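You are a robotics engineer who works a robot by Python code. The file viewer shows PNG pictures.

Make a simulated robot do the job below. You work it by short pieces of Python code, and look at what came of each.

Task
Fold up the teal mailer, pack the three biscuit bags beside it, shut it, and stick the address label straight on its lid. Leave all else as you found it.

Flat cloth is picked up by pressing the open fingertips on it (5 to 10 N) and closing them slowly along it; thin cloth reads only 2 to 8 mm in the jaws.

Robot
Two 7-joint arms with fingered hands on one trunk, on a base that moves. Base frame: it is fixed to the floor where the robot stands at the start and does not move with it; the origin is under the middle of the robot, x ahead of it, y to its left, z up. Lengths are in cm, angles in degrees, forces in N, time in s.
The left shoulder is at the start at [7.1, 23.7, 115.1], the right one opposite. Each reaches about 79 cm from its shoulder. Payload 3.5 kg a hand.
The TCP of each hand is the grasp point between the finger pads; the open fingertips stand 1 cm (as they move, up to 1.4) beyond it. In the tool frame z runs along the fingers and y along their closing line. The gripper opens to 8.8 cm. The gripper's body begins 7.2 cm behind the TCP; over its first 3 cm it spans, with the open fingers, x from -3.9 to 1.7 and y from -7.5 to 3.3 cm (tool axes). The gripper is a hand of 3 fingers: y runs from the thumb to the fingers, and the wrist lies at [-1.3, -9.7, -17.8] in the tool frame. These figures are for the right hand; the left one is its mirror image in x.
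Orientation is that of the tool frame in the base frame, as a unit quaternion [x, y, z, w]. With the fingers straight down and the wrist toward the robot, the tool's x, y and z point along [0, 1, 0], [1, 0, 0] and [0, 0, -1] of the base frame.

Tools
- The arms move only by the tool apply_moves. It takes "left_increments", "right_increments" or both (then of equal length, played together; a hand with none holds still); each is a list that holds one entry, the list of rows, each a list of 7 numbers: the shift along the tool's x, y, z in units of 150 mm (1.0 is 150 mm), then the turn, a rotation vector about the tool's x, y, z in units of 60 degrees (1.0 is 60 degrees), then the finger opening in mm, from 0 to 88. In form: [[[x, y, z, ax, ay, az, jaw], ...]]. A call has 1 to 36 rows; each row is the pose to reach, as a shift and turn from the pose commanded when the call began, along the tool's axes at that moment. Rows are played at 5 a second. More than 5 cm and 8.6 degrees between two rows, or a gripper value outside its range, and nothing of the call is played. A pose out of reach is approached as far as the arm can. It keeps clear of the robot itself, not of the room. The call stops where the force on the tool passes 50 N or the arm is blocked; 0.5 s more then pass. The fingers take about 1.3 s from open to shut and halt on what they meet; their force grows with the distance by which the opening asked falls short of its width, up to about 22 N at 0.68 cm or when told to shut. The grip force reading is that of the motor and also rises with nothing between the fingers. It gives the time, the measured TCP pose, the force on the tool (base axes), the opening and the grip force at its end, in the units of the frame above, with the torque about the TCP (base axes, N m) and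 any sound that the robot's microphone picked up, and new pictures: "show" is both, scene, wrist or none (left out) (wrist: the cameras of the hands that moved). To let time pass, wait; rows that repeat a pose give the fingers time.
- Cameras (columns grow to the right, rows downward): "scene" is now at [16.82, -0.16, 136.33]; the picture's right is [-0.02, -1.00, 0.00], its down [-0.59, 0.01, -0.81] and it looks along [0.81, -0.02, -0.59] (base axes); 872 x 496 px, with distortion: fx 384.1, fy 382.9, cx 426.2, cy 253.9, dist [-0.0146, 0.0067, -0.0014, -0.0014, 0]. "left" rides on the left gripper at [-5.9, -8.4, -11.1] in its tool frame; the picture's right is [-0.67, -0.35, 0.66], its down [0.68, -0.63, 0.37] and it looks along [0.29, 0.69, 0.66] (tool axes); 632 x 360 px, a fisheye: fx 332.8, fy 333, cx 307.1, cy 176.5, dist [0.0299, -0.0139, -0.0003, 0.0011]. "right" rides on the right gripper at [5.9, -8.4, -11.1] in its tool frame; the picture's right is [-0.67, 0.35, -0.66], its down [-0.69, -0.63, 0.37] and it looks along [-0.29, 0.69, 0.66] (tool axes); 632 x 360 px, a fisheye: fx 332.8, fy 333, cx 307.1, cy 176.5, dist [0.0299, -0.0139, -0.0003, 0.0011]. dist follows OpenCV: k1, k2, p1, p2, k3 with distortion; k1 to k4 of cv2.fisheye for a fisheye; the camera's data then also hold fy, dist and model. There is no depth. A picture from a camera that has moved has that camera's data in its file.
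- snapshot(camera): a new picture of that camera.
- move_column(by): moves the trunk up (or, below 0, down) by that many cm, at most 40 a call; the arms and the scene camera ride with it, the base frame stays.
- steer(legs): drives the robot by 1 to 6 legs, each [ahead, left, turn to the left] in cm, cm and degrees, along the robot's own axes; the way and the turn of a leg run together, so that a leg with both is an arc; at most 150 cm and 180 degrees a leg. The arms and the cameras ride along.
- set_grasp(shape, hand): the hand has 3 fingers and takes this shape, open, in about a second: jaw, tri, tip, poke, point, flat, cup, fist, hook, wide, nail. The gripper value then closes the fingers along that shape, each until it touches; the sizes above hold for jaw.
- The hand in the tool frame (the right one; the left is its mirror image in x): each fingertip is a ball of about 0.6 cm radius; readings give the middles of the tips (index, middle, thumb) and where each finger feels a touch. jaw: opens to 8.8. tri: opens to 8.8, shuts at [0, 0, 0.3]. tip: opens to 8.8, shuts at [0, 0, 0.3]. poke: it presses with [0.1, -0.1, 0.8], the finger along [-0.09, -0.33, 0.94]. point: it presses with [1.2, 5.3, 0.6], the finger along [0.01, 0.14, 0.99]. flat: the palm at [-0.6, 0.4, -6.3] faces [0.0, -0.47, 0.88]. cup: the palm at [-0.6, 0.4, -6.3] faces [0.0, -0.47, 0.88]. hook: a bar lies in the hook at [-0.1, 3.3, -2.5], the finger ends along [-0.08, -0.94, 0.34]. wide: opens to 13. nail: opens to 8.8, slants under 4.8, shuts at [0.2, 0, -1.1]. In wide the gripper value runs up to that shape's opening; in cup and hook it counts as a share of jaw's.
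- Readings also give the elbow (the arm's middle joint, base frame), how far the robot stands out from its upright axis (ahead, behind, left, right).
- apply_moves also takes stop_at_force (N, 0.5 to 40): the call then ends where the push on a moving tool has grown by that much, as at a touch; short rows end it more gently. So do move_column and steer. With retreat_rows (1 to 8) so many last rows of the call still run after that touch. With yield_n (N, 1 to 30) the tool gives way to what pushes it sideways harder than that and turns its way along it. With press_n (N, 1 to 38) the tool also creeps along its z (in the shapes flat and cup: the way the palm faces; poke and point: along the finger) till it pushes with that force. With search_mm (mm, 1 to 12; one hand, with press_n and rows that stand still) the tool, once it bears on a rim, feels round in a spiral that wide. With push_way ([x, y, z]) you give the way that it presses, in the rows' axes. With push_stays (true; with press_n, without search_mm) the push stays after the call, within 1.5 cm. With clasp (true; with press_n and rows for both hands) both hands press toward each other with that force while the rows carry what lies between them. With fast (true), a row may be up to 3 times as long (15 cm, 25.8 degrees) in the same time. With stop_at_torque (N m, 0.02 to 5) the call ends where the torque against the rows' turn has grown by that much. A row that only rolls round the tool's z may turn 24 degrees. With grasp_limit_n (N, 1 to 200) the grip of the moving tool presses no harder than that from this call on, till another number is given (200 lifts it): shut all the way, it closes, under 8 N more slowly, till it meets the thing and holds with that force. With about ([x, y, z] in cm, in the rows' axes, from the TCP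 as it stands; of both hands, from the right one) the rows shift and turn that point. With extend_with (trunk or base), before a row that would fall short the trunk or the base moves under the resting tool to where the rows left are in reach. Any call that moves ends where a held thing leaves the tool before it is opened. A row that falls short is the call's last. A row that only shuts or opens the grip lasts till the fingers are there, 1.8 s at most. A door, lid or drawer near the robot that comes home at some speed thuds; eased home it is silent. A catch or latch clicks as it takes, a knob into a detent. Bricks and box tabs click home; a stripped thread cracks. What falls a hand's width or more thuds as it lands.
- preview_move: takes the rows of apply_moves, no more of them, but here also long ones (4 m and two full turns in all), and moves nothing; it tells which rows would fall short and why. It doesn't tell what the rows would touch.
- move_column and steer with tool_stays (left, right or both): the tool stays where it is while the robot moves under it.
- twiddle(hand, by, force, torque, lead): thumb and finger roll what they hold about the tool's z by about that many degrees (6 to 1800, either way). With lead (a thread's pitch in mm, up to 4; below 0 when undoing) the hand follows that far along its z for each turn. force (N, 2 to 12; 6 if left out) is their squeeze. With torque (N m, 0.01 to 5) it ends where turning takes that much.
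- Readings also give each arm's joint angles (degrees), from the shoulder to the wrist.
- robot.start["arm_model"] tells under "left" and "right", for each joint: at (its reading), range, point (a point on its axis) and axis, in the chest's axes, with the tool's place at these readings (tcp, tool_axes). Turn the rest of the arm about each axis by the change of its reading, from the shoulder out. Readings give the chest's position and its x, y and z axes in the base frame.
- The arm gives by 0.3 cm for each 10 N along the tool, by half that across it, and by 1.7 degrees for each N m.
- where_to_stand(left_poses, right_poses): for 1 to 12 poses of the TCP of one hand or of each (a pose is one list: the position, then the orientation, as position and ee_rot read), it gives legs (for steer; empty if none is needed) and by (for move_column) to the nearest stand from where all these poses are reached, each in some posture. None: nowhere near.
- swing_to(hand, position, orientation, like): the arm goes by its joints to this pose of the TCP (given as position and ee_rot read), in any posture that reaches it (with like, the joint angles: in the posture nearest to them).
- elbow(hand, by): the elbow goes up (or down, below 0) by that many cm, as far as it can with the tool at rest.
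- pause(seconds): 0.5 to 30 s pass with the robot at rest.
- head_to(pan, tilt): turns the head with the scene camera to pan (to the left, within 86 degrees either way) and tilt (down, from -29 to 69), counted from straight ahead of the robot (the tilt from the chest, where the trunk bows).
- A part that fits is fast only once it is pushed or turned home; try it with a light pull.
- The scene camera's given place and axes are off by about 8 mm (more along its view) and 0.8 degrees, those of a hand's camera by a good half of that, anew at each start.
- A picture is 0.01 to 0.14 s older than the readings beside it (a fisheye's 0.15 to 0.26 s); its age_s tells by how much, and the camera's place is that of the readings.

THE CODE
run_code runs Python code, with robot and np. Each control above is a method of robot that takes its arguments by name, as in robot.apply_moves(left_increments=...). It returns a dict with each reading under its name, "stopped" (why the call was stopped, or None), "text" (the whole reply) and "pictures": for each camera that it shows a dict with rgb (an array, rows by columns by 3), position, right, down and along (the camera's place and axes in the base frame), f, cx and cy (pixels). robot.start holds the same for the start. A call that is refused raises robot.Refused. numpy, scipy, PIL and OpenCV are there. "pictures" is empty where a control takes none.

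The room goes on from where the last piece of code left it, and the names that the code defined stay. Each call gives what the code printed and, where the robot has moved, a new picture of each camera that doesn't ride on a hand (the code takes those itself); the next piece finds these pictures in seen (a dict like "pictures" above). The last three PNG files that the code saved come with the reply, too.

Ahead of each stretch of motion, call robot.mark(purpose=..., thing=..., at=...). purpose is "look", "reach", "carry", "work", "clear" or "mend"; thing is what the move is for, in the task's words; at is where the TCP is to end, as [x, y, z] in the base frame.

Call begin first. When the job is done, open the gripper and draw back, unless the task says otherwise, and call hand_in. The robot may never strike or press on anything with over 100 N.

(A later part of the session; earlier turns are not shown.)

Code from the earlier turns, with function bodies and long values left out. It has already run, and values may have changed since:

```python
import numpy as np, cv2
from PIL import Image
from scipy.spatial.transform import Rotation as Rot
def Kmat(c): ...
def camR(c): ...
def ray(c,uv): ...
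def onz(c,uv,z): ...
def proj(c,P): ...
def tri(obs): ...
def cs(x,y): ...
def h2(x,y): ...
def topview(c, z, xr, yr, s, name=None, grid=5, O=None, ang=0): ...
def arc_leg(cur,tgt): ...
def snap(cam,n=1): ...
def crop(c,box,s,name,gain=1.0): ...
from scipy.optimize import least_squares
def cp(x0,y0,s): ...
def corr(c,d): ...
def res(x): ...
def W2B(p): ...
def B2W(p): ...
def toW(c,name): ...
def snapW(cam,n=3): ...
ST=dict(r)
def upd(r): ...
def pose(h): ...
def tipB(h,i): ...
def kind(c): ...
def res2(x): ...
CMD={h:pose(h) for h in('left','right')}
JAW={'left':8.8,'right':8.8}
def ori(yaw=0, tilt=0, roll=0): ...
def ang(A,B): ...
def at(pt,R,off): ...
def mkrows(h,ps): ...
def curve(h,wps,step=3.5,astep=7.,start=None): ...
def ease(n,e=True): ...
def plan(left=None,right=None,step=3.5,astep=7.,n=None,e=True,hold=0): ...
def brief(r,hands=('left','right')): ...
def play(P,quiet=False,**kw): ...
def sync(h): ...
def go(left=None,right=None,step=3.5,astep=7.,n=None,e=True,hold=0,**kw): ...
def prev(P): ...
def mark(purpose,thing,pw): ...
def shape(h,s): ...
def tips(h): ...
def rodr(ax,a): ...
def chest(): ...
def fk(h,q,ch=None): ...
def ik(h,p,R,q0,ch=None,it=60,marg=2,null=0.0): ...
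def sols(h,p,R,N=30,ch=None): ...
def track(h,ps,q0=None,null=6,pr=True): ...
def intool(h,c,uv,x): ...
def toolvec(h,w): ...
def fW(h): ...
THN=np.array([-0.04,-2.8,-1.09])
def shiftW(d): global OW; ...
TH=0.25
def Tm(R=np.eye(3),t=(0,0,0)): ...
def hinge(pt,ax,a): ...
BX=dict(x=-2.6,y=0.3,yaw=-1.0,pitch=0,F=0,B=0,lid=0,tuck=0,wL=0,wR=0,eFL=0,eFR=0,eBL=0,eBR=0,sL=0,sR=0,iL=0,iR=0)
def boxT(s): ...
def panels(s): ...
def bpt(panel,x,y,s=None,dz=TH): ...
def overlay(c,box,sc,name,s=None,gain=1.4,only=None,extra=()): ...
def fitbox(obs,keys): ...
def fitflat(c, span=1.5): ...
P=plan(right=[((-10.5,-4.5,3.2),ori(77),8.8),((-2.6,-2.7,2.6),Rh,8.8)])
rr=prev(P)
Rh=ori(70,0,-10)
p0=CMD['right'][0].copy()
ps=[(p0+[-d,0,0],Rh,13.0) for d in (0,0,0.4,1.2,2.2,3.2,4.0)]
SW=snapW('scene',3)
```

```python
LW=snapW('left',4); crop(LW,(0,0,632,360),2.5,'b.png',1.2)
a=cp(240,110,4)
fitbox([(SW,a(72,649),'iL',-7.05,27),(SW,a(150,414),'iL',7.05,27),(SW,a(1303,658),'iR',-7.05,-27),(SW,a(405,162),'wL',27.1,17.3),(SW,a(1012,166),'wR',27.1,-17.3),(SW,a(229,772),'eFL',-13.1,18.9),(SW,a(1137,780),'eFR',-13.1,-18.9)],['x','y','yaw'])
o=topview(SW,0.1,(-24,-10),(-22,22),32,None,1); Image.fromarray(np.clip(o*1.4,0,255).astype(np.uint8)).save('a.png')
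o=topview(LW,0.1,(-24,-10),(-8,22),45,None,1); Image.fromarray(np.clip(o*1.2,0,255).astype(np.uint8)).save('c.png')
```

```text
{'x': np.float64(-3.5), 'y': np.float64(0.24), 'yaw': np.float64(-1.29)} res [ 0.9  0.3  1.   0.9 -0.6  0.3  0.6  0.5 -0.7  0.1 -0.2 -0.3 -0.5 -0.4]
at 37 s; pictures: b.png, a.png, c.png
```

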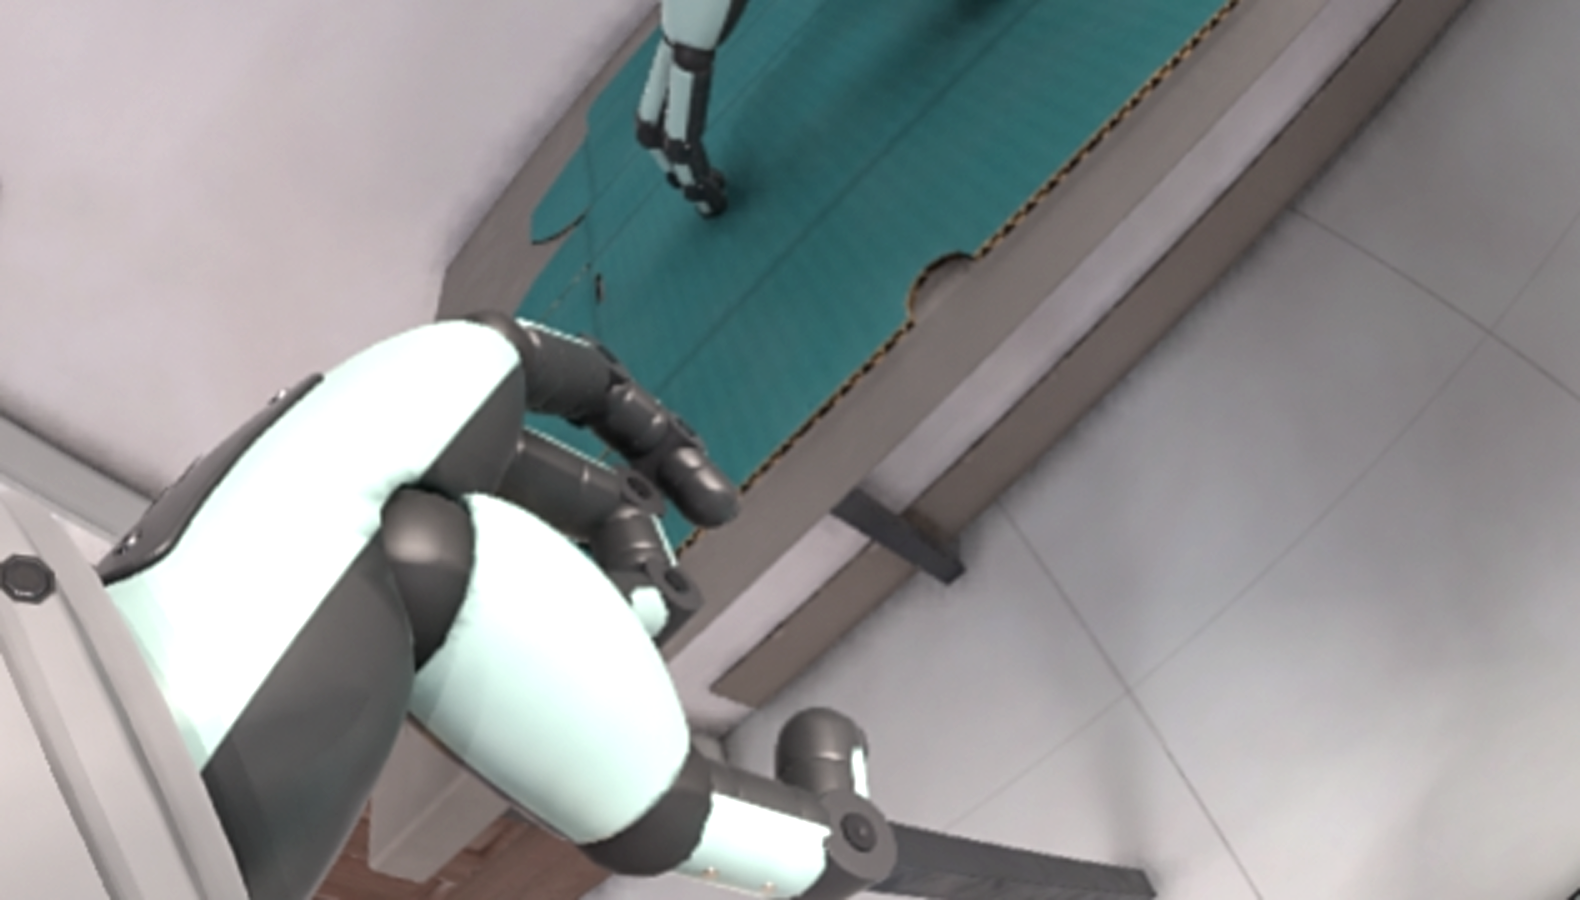

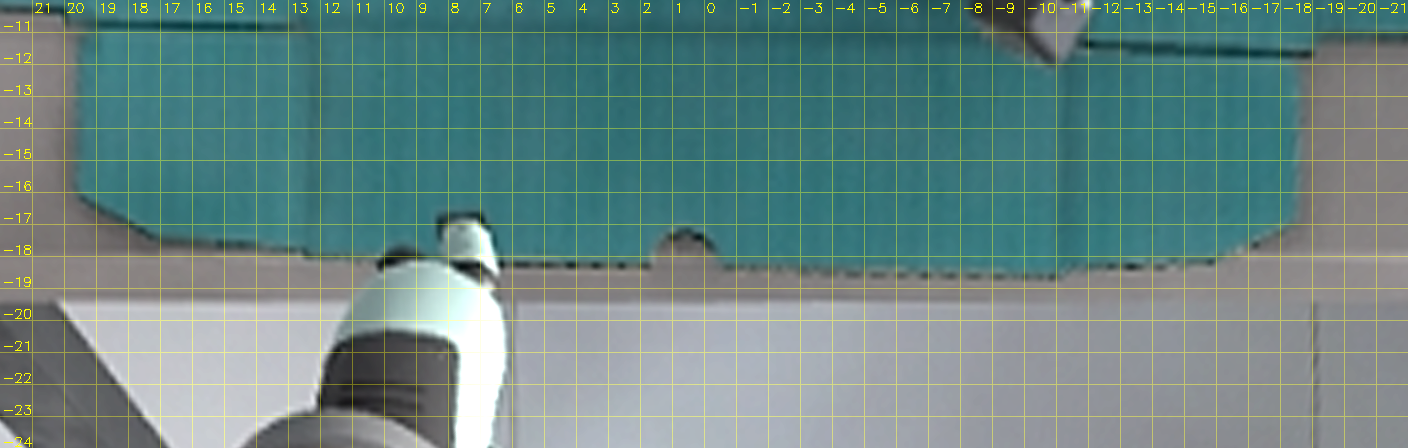

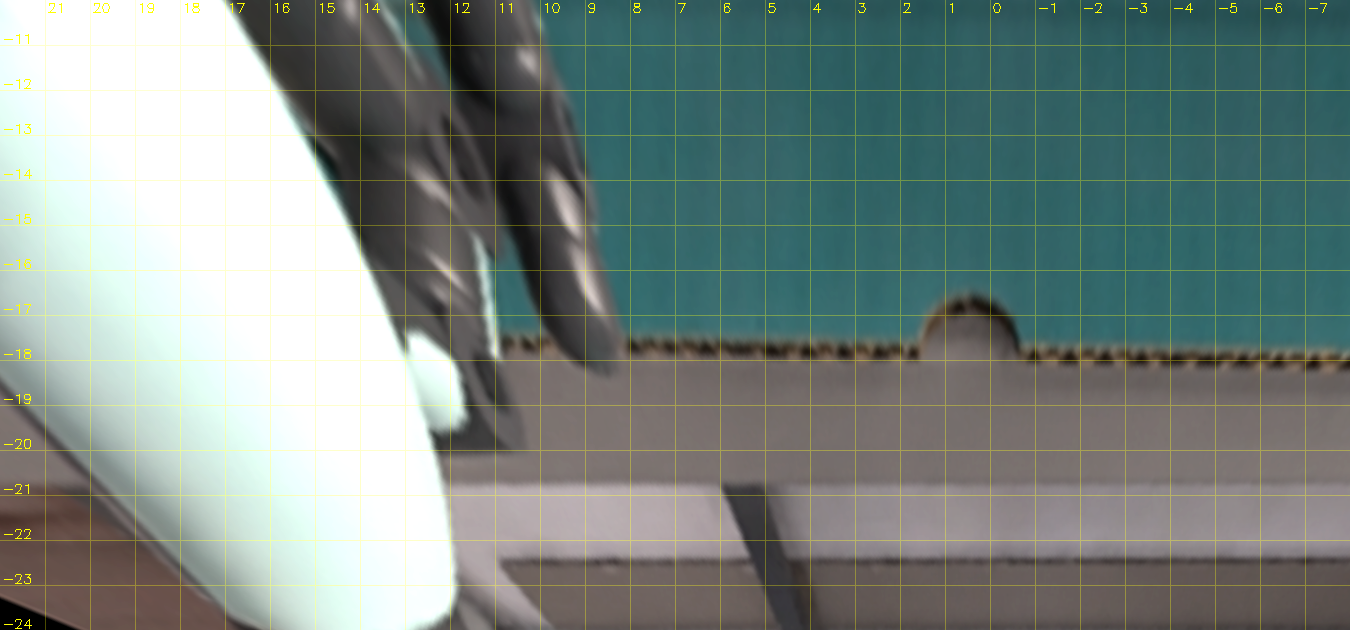

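```python
IXN=np.array([0.06,2.7,-1.05]); FW=np.array([-0.2,7.05,-1.15])
RL=ori(-5,-6); 
for yaw in (15,30,45):
    RR=ori(yaw,-5,-4)
    P=plan(left=[(at((-12,14,6),RL,IXN),ori(-3,0)),(at((4,23,3.5),RL,IXN),RL),(at((5.6,23.5,0.75),RL,IXN),RL),(at((-6.3,23.5,0.75),RL,IXN),RL)],
       right=[((-6.2,-4,2.0),ori(66,-1,-8),13),(at((3,-20,4),RR,FW),RR),(at((4.6,-23.2,0.75),RR,FW),RR),(at((-6.3,-23.2,0.75),RR,FW),RR)])
    print(yaw,len(P['left'])); prev(P)
```

```text
15 15
every row is in reach
left fingertips at the last pose, as now bent (base frame): [[93.8, 68.0, 78.6], [91.6, 69.7, 81.9], [88.7, 70.2, 79.3]]
right fingertips at the last pose, as now bent (base frame): [[78.4, 24.6, 78.7], [78.3, 23.2, 78.8], [64.3, 25.1, 80.1]]
30 15
every row is in reach
left fingertips at the last pose, as now bent (base frame): [[93.8, 68.0, 78.6], [91.6, 69.7, 81.9], [88.7, 70.2, 79.3]]
right fingertips at the last pose, as now bent (base frame): [[78.2, 24.6, 78.7], [78.5, 23.2, 78.8], [64.5, 21.4, 80.2]]
45 15
every row is in reach
left fingertips at the last pose, as now bent (base frame): [[93.8, 68.0, 78.6], [91.6, 69.7, 81.9], [88.7, 70.2, 79.3]]
right fingertips at the last pose, as now bent (base frame): [[78.1, 24.5, 78.7], [78.7, 23.3, 78.8], [65.6, 17.9, 80.2]]
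at 37 s; pictures: scene
```

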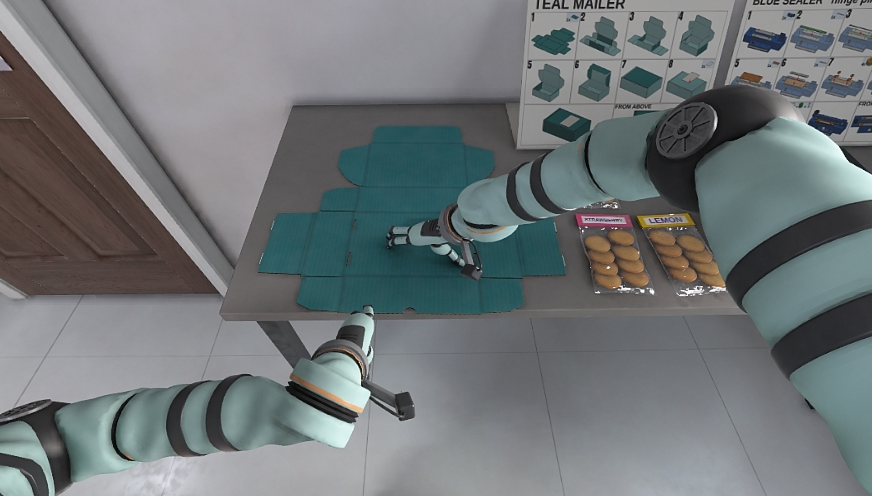

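```python
RR=ori(15,-5,-4)
mark('reach','teal mailer',at((4.6,-23.2,0.7),RR,FW))
r=go(left=[(at((-12,14,6),RL,IXN),ori(-3,0)),(at((4,23,3.8),RL,IXN),RL),(at((5.7,23.5,1.3),RL,IXN),RL)],
     right=[((-6.2,-4,2.0),ori(66,-1,-8),13),(at((3,-20,4.5),RR,FW),RR),(at((4.7,-23.2,1.3),RR,FW),RR)])
print(tips('left').round(2),tips('right').round(2))
LW=snapW('left',2); RWc=snapW('right',2)
overlay(LW,(100,0,632,360),2.2,'b.png',gain=1.2); overlay(RWc,(0,0,532,360),2.2,'c.png')
```

```text
t 40.4 stopped: None
  left W [ 3.17 23.52  0.57] err [ 0.26 -0.17  0.03] 0.2 F [-0.1 -0.   0.4] T [ 0.02 -0.02  0.01] open 4.38 grip 0.1 q [63, 39, -53, 54, 72, -60, 39]
  right W [ -2.26 -24.99   0.8 ] err [-0.05 -0.06  0.04] 0.4 F [ 0.3 -0.8  0.3] T [ 0.01 -0.02 -0.01] open 12.92 grip 0.1 q [102, 41, -136, 74, -107, 15, -122]
   left joints allow a turn about the tool's z of : [30.0, -60.0]
   right joints allow a turn about the tool's z of : [100.0, 0.0]
[[ 5.99 23.28  1.32]
 [ 3.37 24.19  4.59]
 [ 0.51 23.74  1.94]] [[  4.35 -22.64   1.45]
 [  4.85 -23.88   1.4 ]
 [ -8.98 -26.85   2.69]]
at 40 s; pictures: scene, b.png, c.png
```

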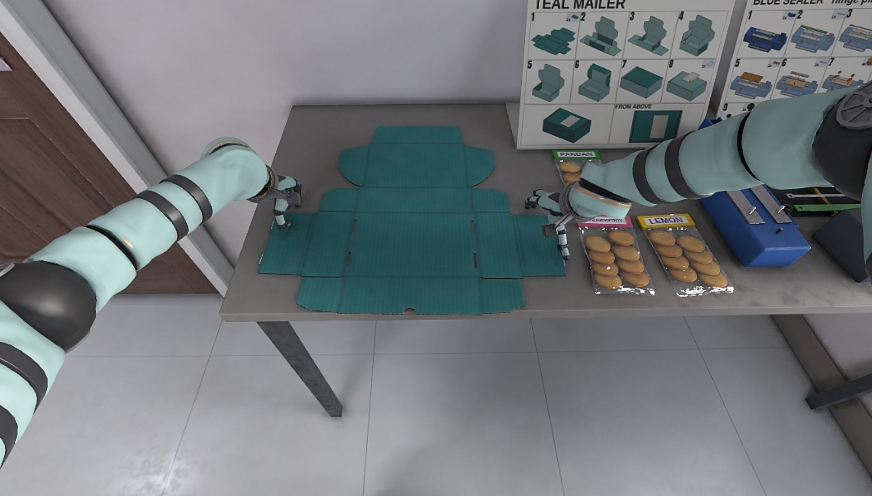

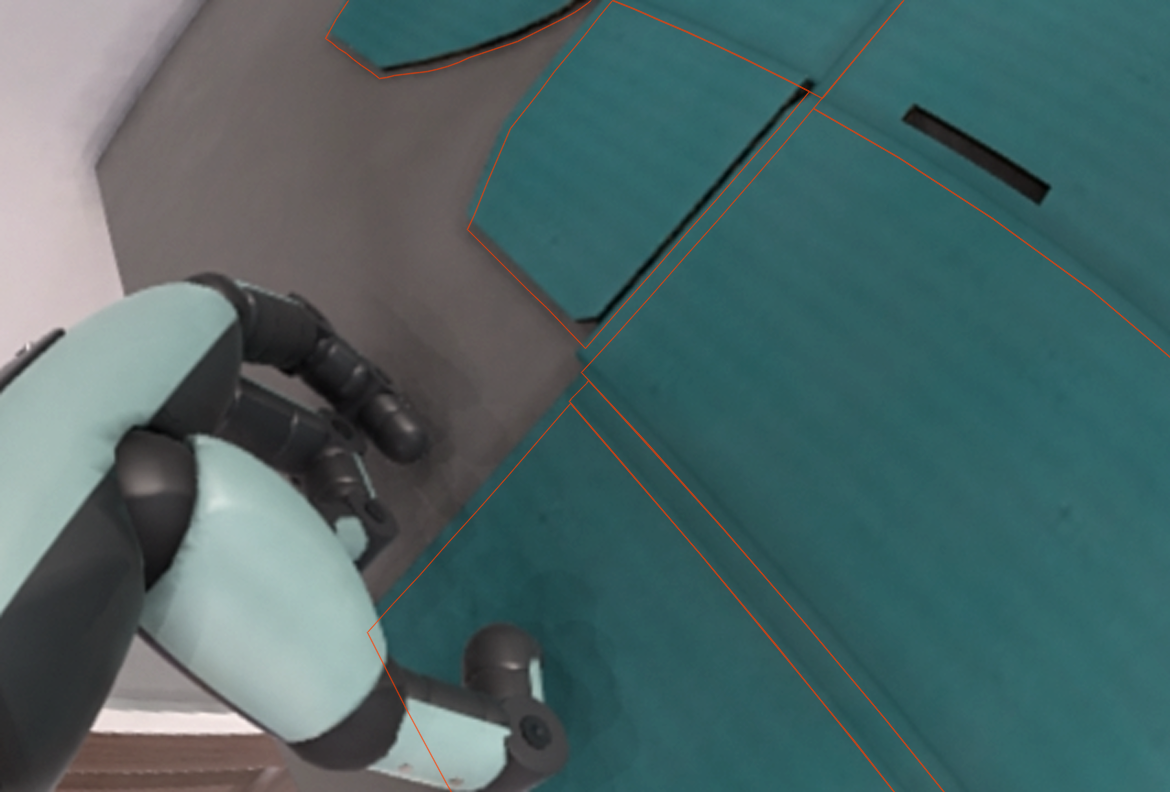

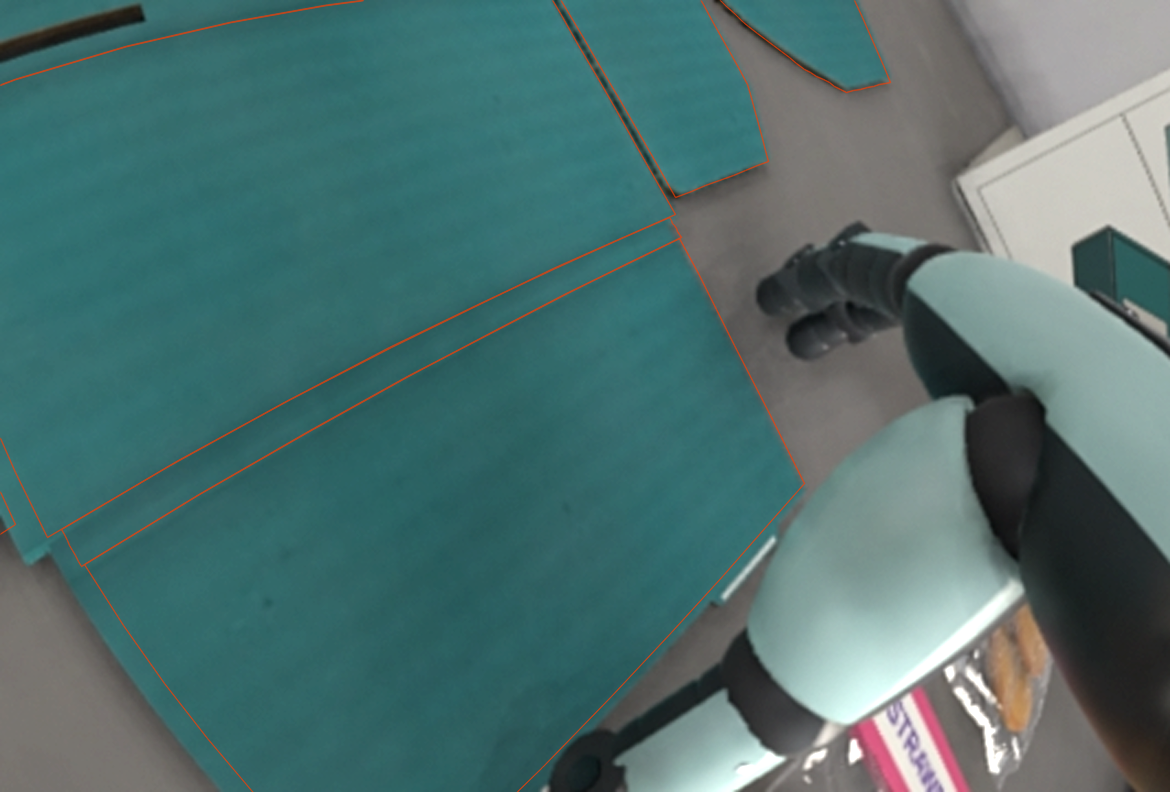

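```python
mark('work','teal mailer',at((-5.95,-23.2,0.5),RR,FW))
r=go(left=[(at((5.45,23.5,0.62),RL,IXN),RL),(at((4.6,23.5,0.62),RL,IXN),RL),(at((-6.4,23.3,0.62),RL,IXN),RL)],
     right=[(at((4.7,-23.2,0.48),RR,FW),RR),(at((3.9,-23.2,0.48),RR,FW),RR),(at((-6.0,-23.4,0.48),RR,FW),RR)],step=1.0)
print(tips('left').round(2),tips('right').round(2))
SW=snapW('scene',3); BX.update(x=-14,y=0.1,yaw=0); overlay(SW,(220,130,620,400),3.6,'a.png')
```

```text
t 43.7 stopped: None
  left W [-9.1  23.3  -0.03] err [ 0.09 -0.18  0.11] 0.4 F [ 1.4 -0.8  4.9] T [-0.01 -0.1   0.01] open 4.5 grip 0.1 q [47, 56, -53, 94, 61, -68, 66]
  right W [-1.324e+01 -2.526e+01  2.000e-02] err [-0.33 -0.13  0.08] 0.3 F [0.8 0.6 1.9] T [ 0.06 -0.18 -0.02] open 12.97 grip 0.0 q [92, 60, -120, 104, -156, 38, -102]
   left_touch : [[-0.32, 2.62, -0.42], None, None]
   right_touch : [None, [-0.62, 7.46, -0.62], None]
   left joints allow a turn about the tool's z of : [110.0, -120.0]
   right joints allow a turn about the tool's z of : [350.0, -170.0]
[[ -6.16  23.09   0.83]
 [ -8.91  23.99   3.99]
 [-11.75  23.52   1.33]] [[ -6.47 -22.82   0.54]
 [ -6.14 -24.14   0.65]
 [-19.98 -27.12   1.88]]
at 44 s; pictures: scene, a.png
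```

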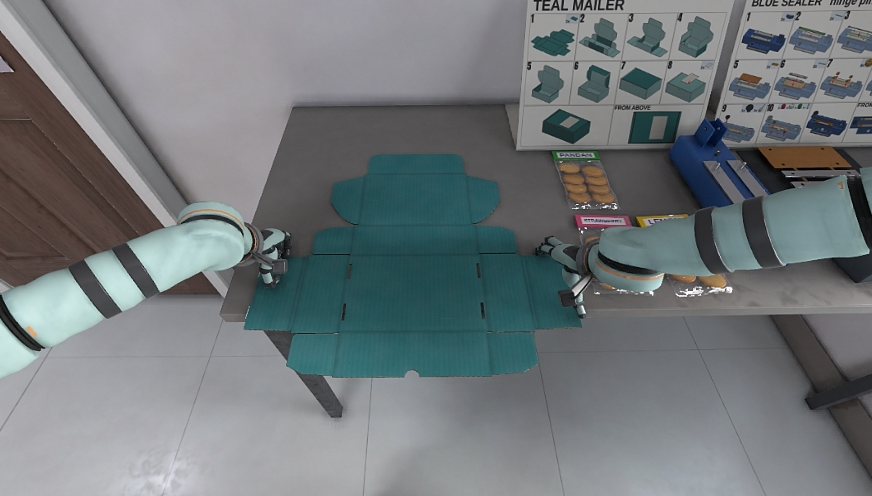

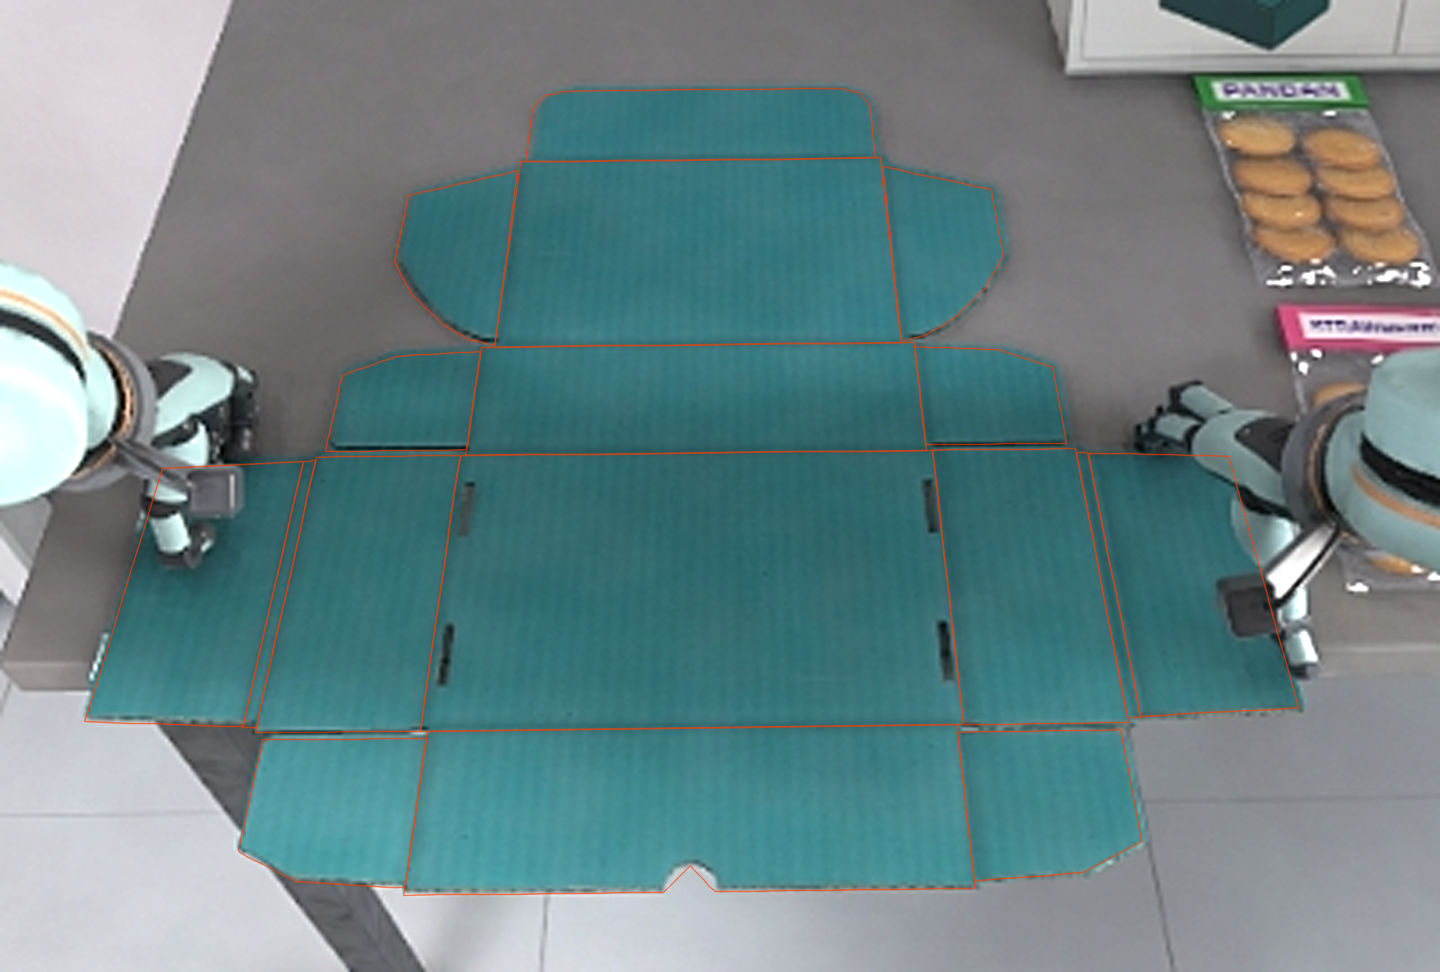

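```python
BX.update(x=-14,y=0.05,yaw=0)
def bx(x,y,z=0): return (boxT(BX)@[x,y,z,1])[:3]
Rf=ori(0,25); Rh=ori(78,0,-4)
def fwall(th,r,y): 
    t=np.radians(th); return bx(-7.65-r*np.cos(t)-0.82*np.sin(t),y,0.125+r*np.sin(t)-0.82*np.cos(t))
Lw=[(CMD['left'][0]+[0.2,-0.5,2.5],ori(-5,-3)),(at(bx(-12,13,4),ori(0,15),THN),ori(0,15)),(at(bx(-16.4,8,1.2),Rf,THN),Rf),(at(bx(-16.3,7.5,-1.1),Rf,THN),Rf)]
Rw=[(CMD['right'][0]+[0.3,0.5,2.5],ori(20,-4,-4)),(bx(1.5,-7,3.5),ori(70,0,-4)),(bx(1.8,-3.2,0.4),Rh)]
P=plan(left=Lw,right=Rw); rr=prev(P)
arc=[(at(bx(-14.3,7.5,-1.05),Rf,THN),Rf)]+[(at(fwall(th,r_,7.5),ori(0,ti),THN),ori(0,ti)) for th,r_,ti in[(15,6.5,23),(40,6.2,19),(65,5.9,15),(90,5.7,12),(110,5.7,10),(125,5.7,9)]]
prev(plan(left=Lw+arc))
if 'every row' in rr['text']:
    mark('reach','teal mailer',Lw[-1][0])
    r=play(P)
    print(tips('left').round(2),tips('right').round(2))
    LW=snapW('left',2); overlay(LW,(100,0,632,360),2.2,'b.png',gain=1.2)
```

```text
every row is in reach
left fingertips at the last pose, as now bent (base frame): [[70.7, 59.2, 79.1], [67.1, 61.2, 80.5], [65.8, 60.9, 76.7]]
right fingertips at the last pose, as now bent (base frame): [[82.4, 51.2, 79.4], [83.6, 50.4, 79.4], [75.5, 38.7, 79.6]]
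every row is in reach
left fingertips at the last pose, as now bent (base frame): [[81.8, 55.3, 84.0], [78.7, 57.1, 86.4], [76.5, 57.2, 83.1]]
t 47.2 stopped: None
  left W [-27.05   7.68  -1.02] err [ 0.25  0.09 -0.12] 0.2 F [-1.1 -0.2  1.1] T [-0.01  0.02  0.  ] open 4.46 grip 0.0 q [23, 36, -70, 126, -4, -102, 114]
  right W [-12.31  -3.3    0.29] err [-0.11 -0.15 -0.11] 0.4 F [ 0.2 -0.   0.3] T [0.   0.02 0.03] open 12.96 grip 0.0 q [108, 23, -138, 80, -128, -15, -121]
   left joints allow a turn about the tool's z of : [150.0, -70.0]
   right joints allow a turn about the tool's z of : [50.0, -70.0]
[[-24.96   7.71   1.22]
 [-28.99   8.36   2.5 ]
 [-30.04   7.68  -1.21]] [[-11.48   3.63   1.42]
 [-10.08   3.46   1.5 ]
 [-13.74 -10.27   1.57]]
at 47 s; pictures: scene, b.png
```

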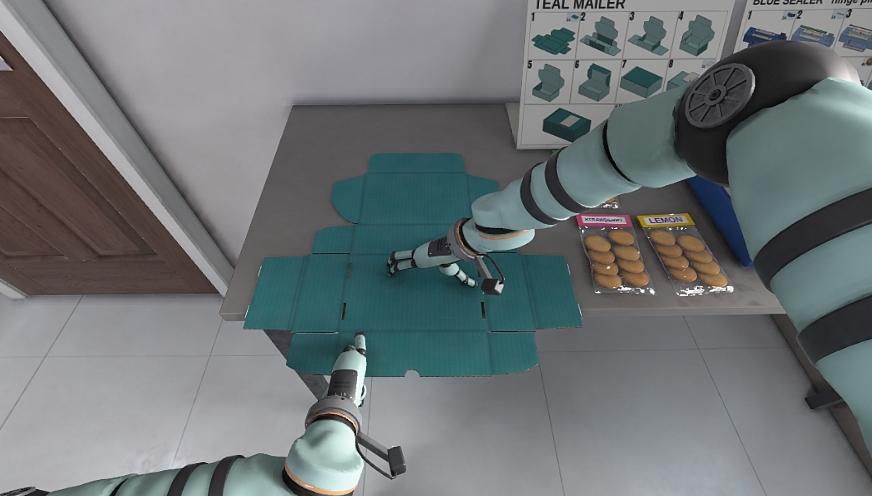

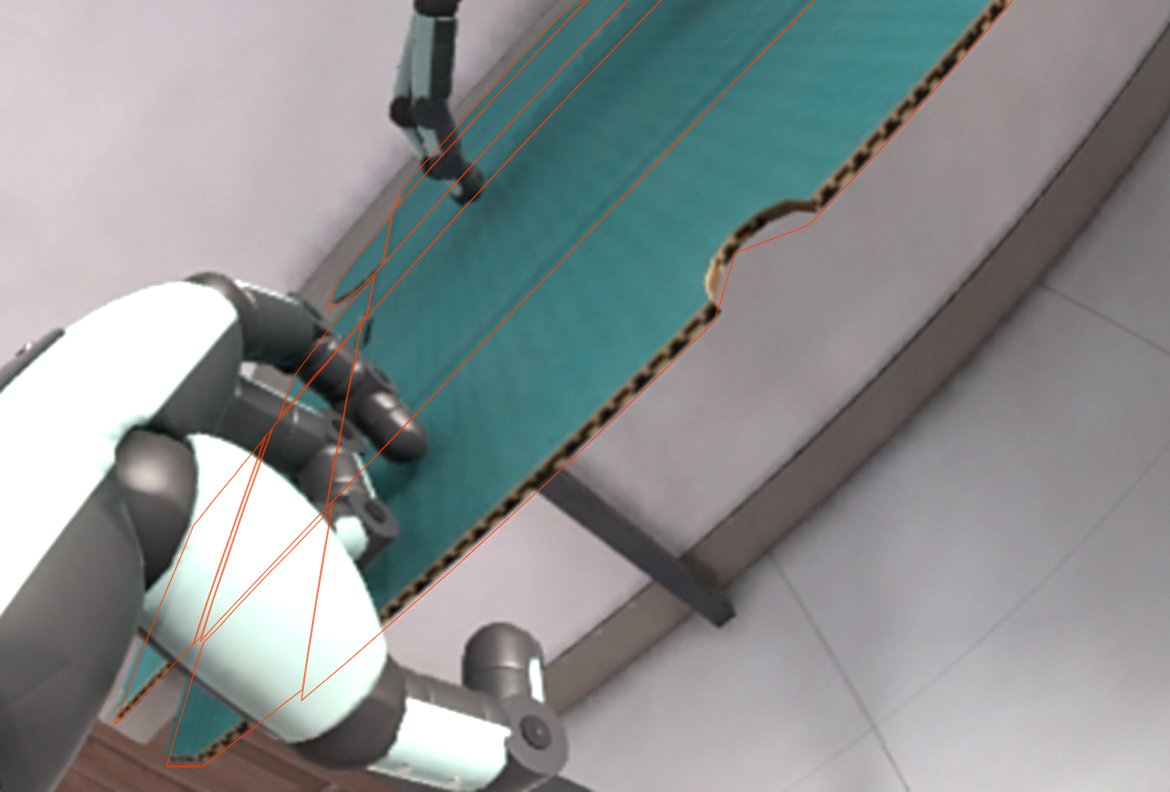

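```python
def hold(h,n=8,depth=1.2):
    r=go(**{h:[(CMD[h][0]+[0,0,-depth],CMD[h][1])]},step=0.45,e=False,stop_at_force=2.5,quiet=True)
    r=play({h:[(*CMD[h],JAW[h])]*3},press_n=n,push_stays=True,push_way=toolvec(h,(0,0,-1)))
    print(tips(h).round(2)); return r
mark('work','teal mailer',bx(1.8,-3.2,-0.4))
hold('right',8)
mark('work','teal mailer',arc[-1][0])
P=plan(left=arc,step=1.5,hold=2); prev(P)
r=play(P)
print(tips('left').round(2))
BX['F']=125
SW=snapW('scene',3); overlay(SW,(220,130,620,400),3.6,'a.png'); RWc=snapW('right',2); overlay(RWc,(0,0,532,360),2.2,'c.png')
```

```text
t 49.3 stopped: None
  right W [-12.3   -3.27  -0.37] err [-0.11  0.01 -0.07] 0.5 F [-0.5 -0.9  6.5] T [ 0.3  -0.08 -0.04] open 12.97 grip 0.0 q [106, 23, -137, 79, -128, -15, -122]
   left_mean force : [-0.14, 0.01, -0.21]
   right_mean force : [-0.37, -1.25, 4.35]
   right_still pressing with : 8
   right_touch : [[0.58, 6.99, -0.69], [-0.53, 7.61, -0.66], [0.14, -7.16, -0.62]]
   right joints allow a turn about the tool's z of : [50.0, -70.0]
[[-11.48   3.7    0.89]
 [-10.02   3.55   0.85]
 [-13.72 -10.25   0.85]]
every row is in reach
left fingertips at the last pose, as now bent (base frame): [[81.9, 55.4, 83.9], [78.8, 57.2, 86.3], [76.6, 57.2, 83.1]]
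t 52.4 stopped: None
  left W [-15.91   7.72   4.42] err [ 0.2   0.13 -0.21] 0.2 F [-3.1  1.7 -2.9] T [ 0.   -0.06 -0.02] open 4.38 grip 0.0 q [38, 33, -48, 117, 36, -105, 96]
   left_mean force : [-2.62, 2.32, -2.71]
   left_touch : [None, None, [-0.07, -2.36, -1.22]]
   right_mean force : [1.87, -1.45, 5.88]
   right_still pressing with : 8
   right_touch : [None, [-0.49, 7.42, -0.49], None]
   left joints allow a turn about the tool's z of : [310.0, -60.0]
[[-13.29   7.74   6.  ]
 [-16.81   8.41   8.34]
 [-18.84   7.73   5.06]]
at 52 s; pictures: scene, a.png, c.png
```

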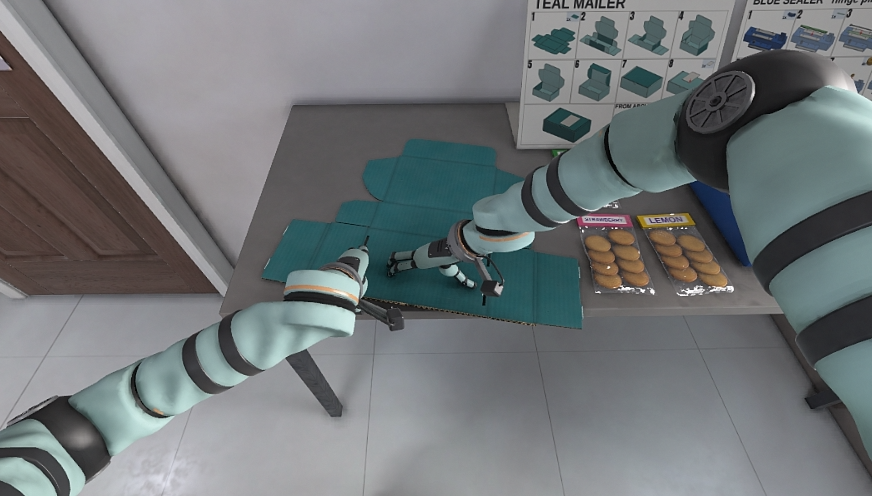

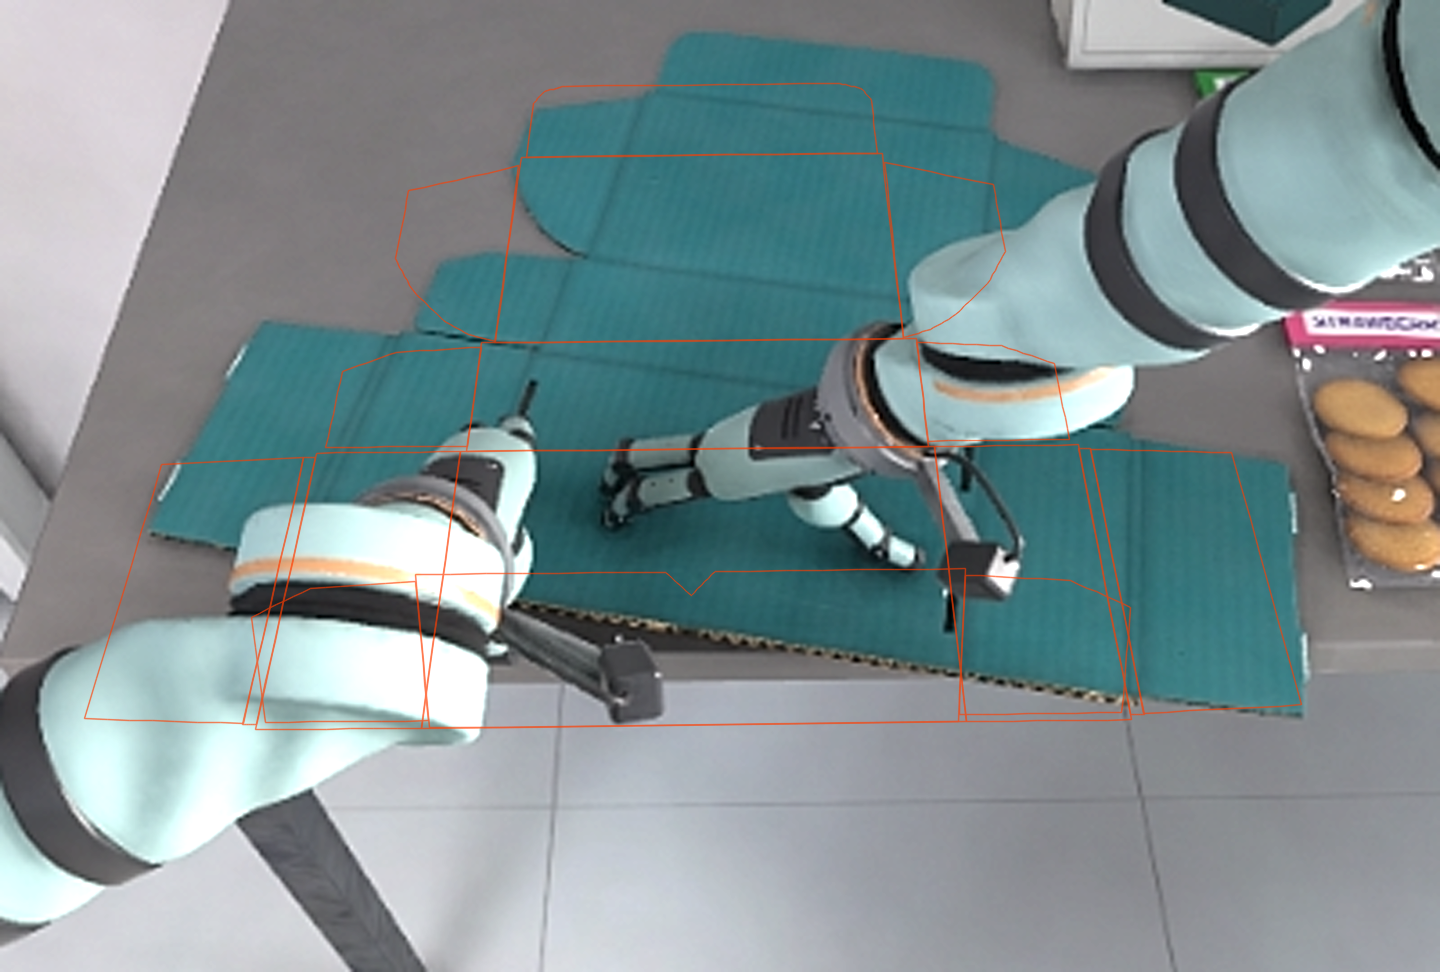

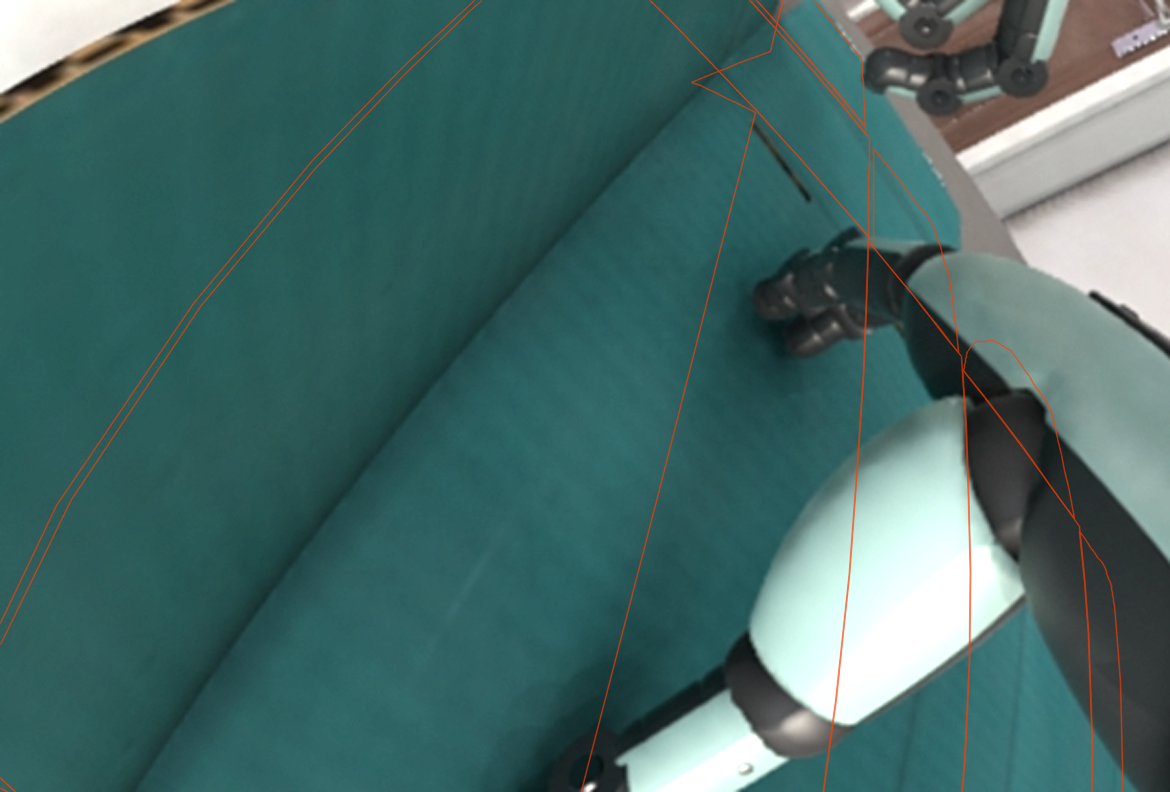

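```python
a=cp(220,130,3.6)
BX.update(F=75,x=-10,yaw=-9,pb=0,roll=0,z=0)
def boxT(s):
    T=Tm(Rot.from_euler('z',s['yaw'],degrees=True).as_matrix(),(s['x'],s['y'],s.get('z',0)))
    return hinge((-18.2,0,0),(0,-1,0),s['pitch'])@T@hinge((7.65,0,0),(0,1,0),s.get('pb',0))@hinge((0,0,0),(1,0,0),s.get('roll',0))
ob=[(SW,a(150,535),'iL',-7.05,27),(SW,a(265,322),'iL',7.05,27),(SW,a(1303,715),'iR',-7.05,-27),(SW,a(1285,465),'iR',7.05,-27),(SW,a(535,107),'wL',27.1,17.3),(SW,a(590,260),'lid',15,11),(SW,a(650,92),'lid',30,10.9),(SW,a(992,132),'lid',30,-10.9),(SW,a(533,382),'base',5.6,11.4),(SW,a(950,631),'base',-5.6,-11.4),(SW,a(1137,702),'eFR',-13.1,-18.9),(SW,a(655,628),'F',-15,0)]
fitbox(ob,['x','y','yaw','pb','roll','z','F','B'])
overlay(SW,(220,130,620,400),3.6,'a.png'); LW=snapW('left',2); overlay(LW,(0,0,632,360),2.2,'b.png',gain=1.2)
```

```text
{'x': np.float64(-9.78), 'y': np.float64(-1.41), 'yaw': np.float64(-11.26), 'pb': np.float64(1.2), 'roll': np.float64(-0.43), 'z': np.float64(0.29), 'F': np.float64(58.96), 'B': np.float64(1.11)} res [-0.4 -0.7 -0.1  0.6 -0.2 -0.   0.2 -0.2  0.7  0.8 -1.  -0.4 -0.4 -0.
  1.3 -0.3  0.1  0.1 -0.5  0.2 -0.4 -0.1  3.8  0.2]
at 52 s; pictures: a.png, b.png
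```

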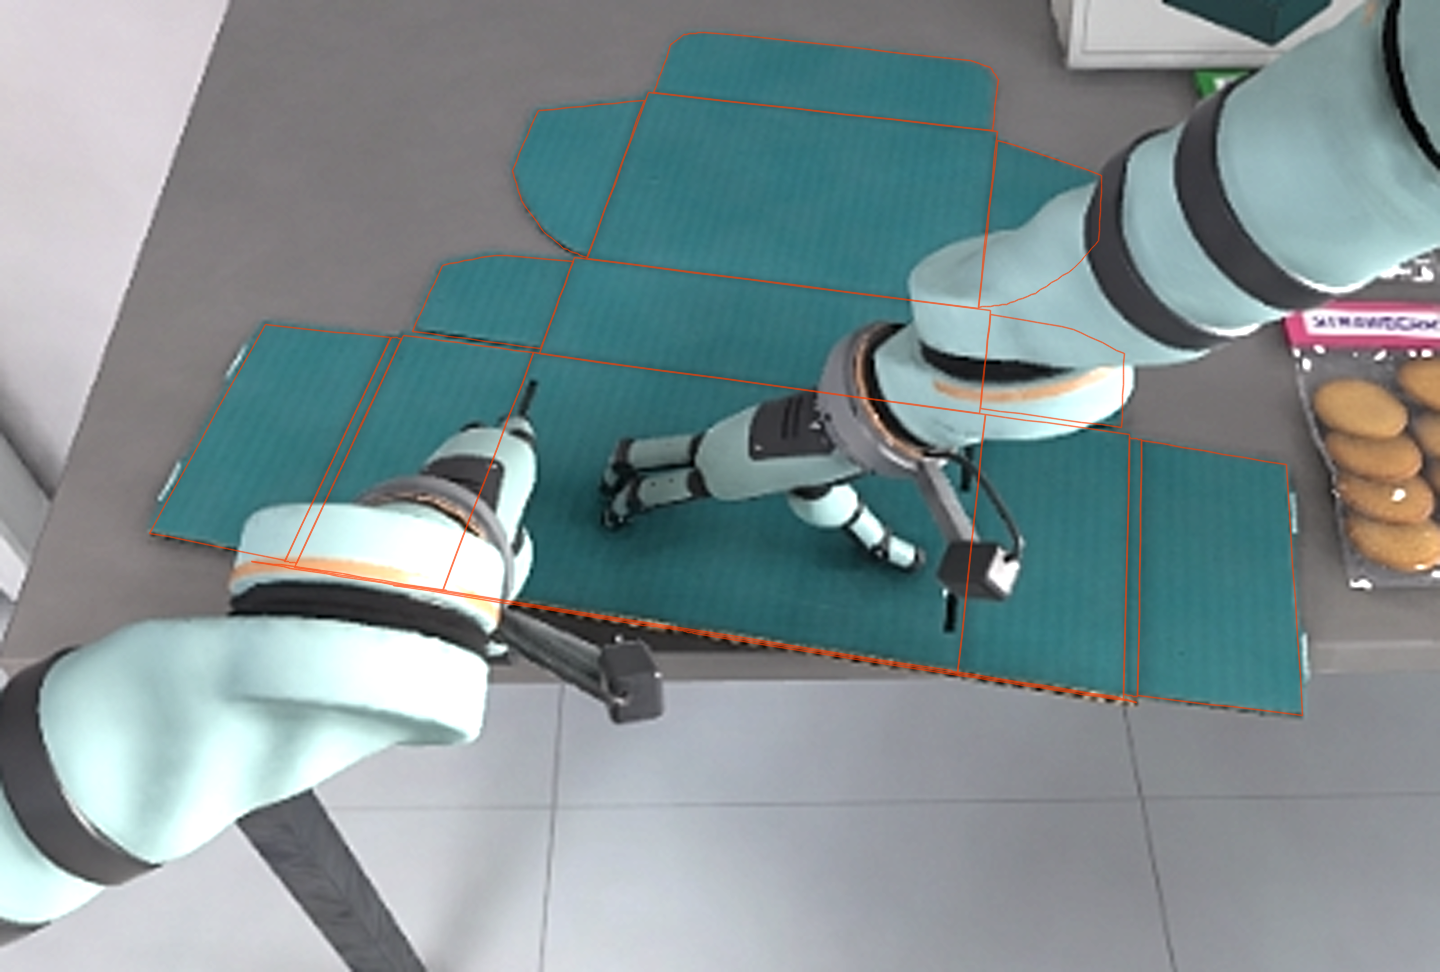

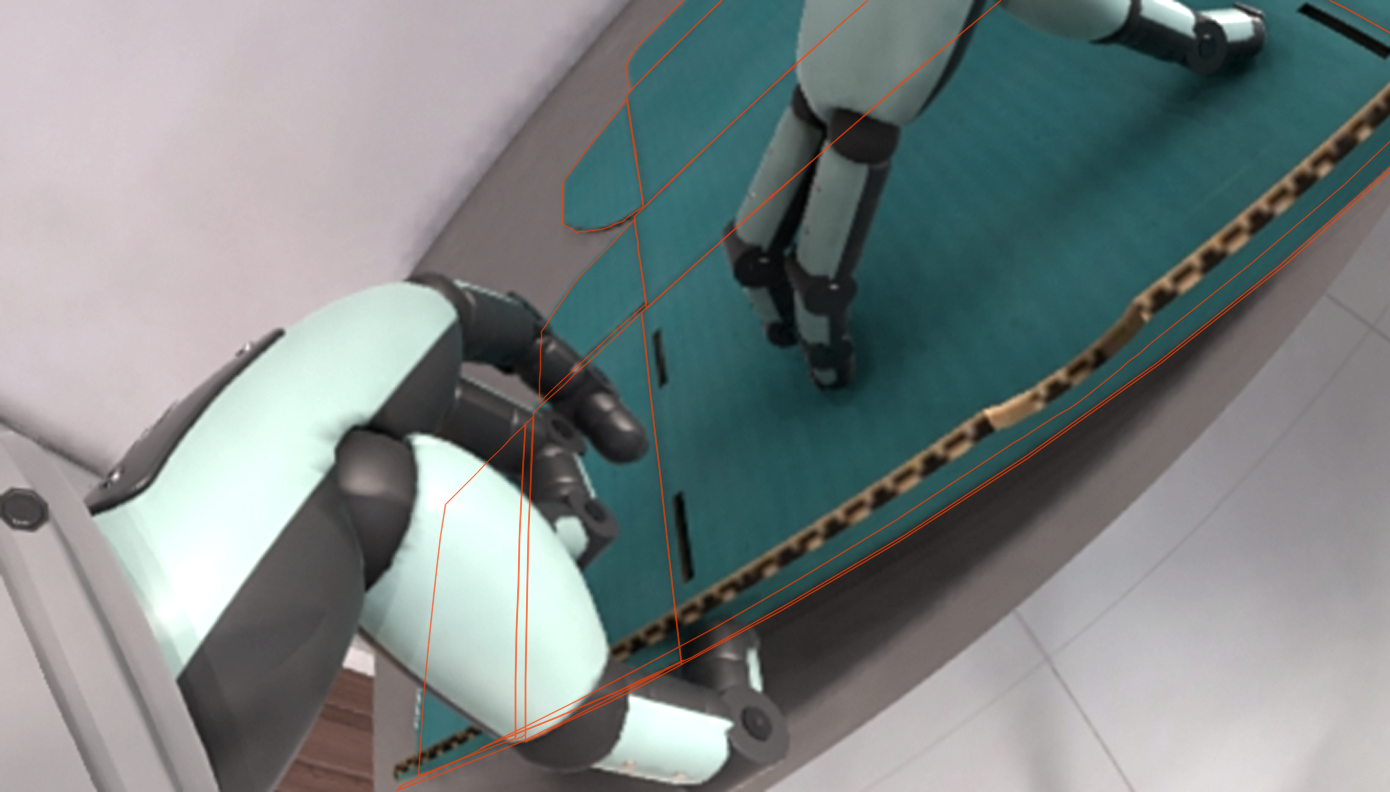

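```python
mark('work','teal mailer',CMD['right'][0])
sync('right')
r=play({'right':[(*CMD['right'],JAW['right'])]*5},press_n=20,push_stays=True,push_way=toolvec('right',(0,0,-1)))
print(tips('right').round(2))
BX.update(pb=0,roll=0,z=0,B=0)
arc=[(at(fwall(th,r_,7.2),ori(yw,ti),THN),ori(yw,ti)) for th,r_,ti,yw in[(75,5.9,9,-3),(90,5.9,9,-6),(102,5.9,9,-8),(113,5.9,9,-10)]]
mark('work','teal mailer',arc[-1][0])
P=plan(left=arc,step=1.0,hold=2)
r=play(P)
print(tips('left').round(2))
BX['F']=111
SW=snapW('scene',3); overlay(SW,(220,130,620,400),3.6,'a.png'); LW=snapW('left',2); overlay(LW,(0,0,632,360),2.2,'b.png',gain=1.2)
```

```text
t 53.9 stopped: None
  right W [-12.19  -3.35  -0.34] err [ 0.03 -0.08 -0.  ] 0.4 F [-1.3 -4.7 21.5] T [ 0.58 -0.16 -0.15] open 12.9 grip 0.0 q [105, 24, -137, 79, -128, -15, -122]
   left_mean force : [-1.93, 2.02, -3.97]
   left_touch : [None, None, [-0.11, -2.4, -1.34]]
   right_mean force : [-0.78, -2.49, 16.0]
   right_still pressing with : 20
   right_touch : [[0.56, 7.1, -0.69], [-0.63, 7.49, -0.67], [-0.01, -7.09, -0.85]]
   right joints allow a turn about the tool's z of : [80.0, -70.0]
[[-11.29   3.7    0.94]
 [ -9.9    3.47   0.97]
 [-13.73 -10.26   0.9 ]]
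t 56.0 stopped: None
  left W [-11.38   6.23   5.19] err [ 0.08 -0.13 -0.05] 0.3 F [-4.3  0.5 -0.1] T [ 0.03 -0.02 -0.02] open 4.4 grip 0.0 q [46, 35, -49, 108, 40, -88, 83]
   left_mean force : [-3.7, 1.69, -0.24]
   left_touch : [None, None, [0.2, -2.48, -0.35]]
   right_mean force : [-0.95, -3.29, 19.93]
   right_still pressing with : 20
   right_touch : [[0.53, 7.0, -0.73], [-0.6, 7.42, -0.56], [0.03, -7.06, -0.84]]
   left joints allow a turn about the tool's z of : [290.0, -80.0]
[[ -8.78   5.81   6.77]
 [-12.14   7.05   9.11]
 [-14.34   6.72   5.75]]
at 56 s; pictures: scene, a.png, b.png
```

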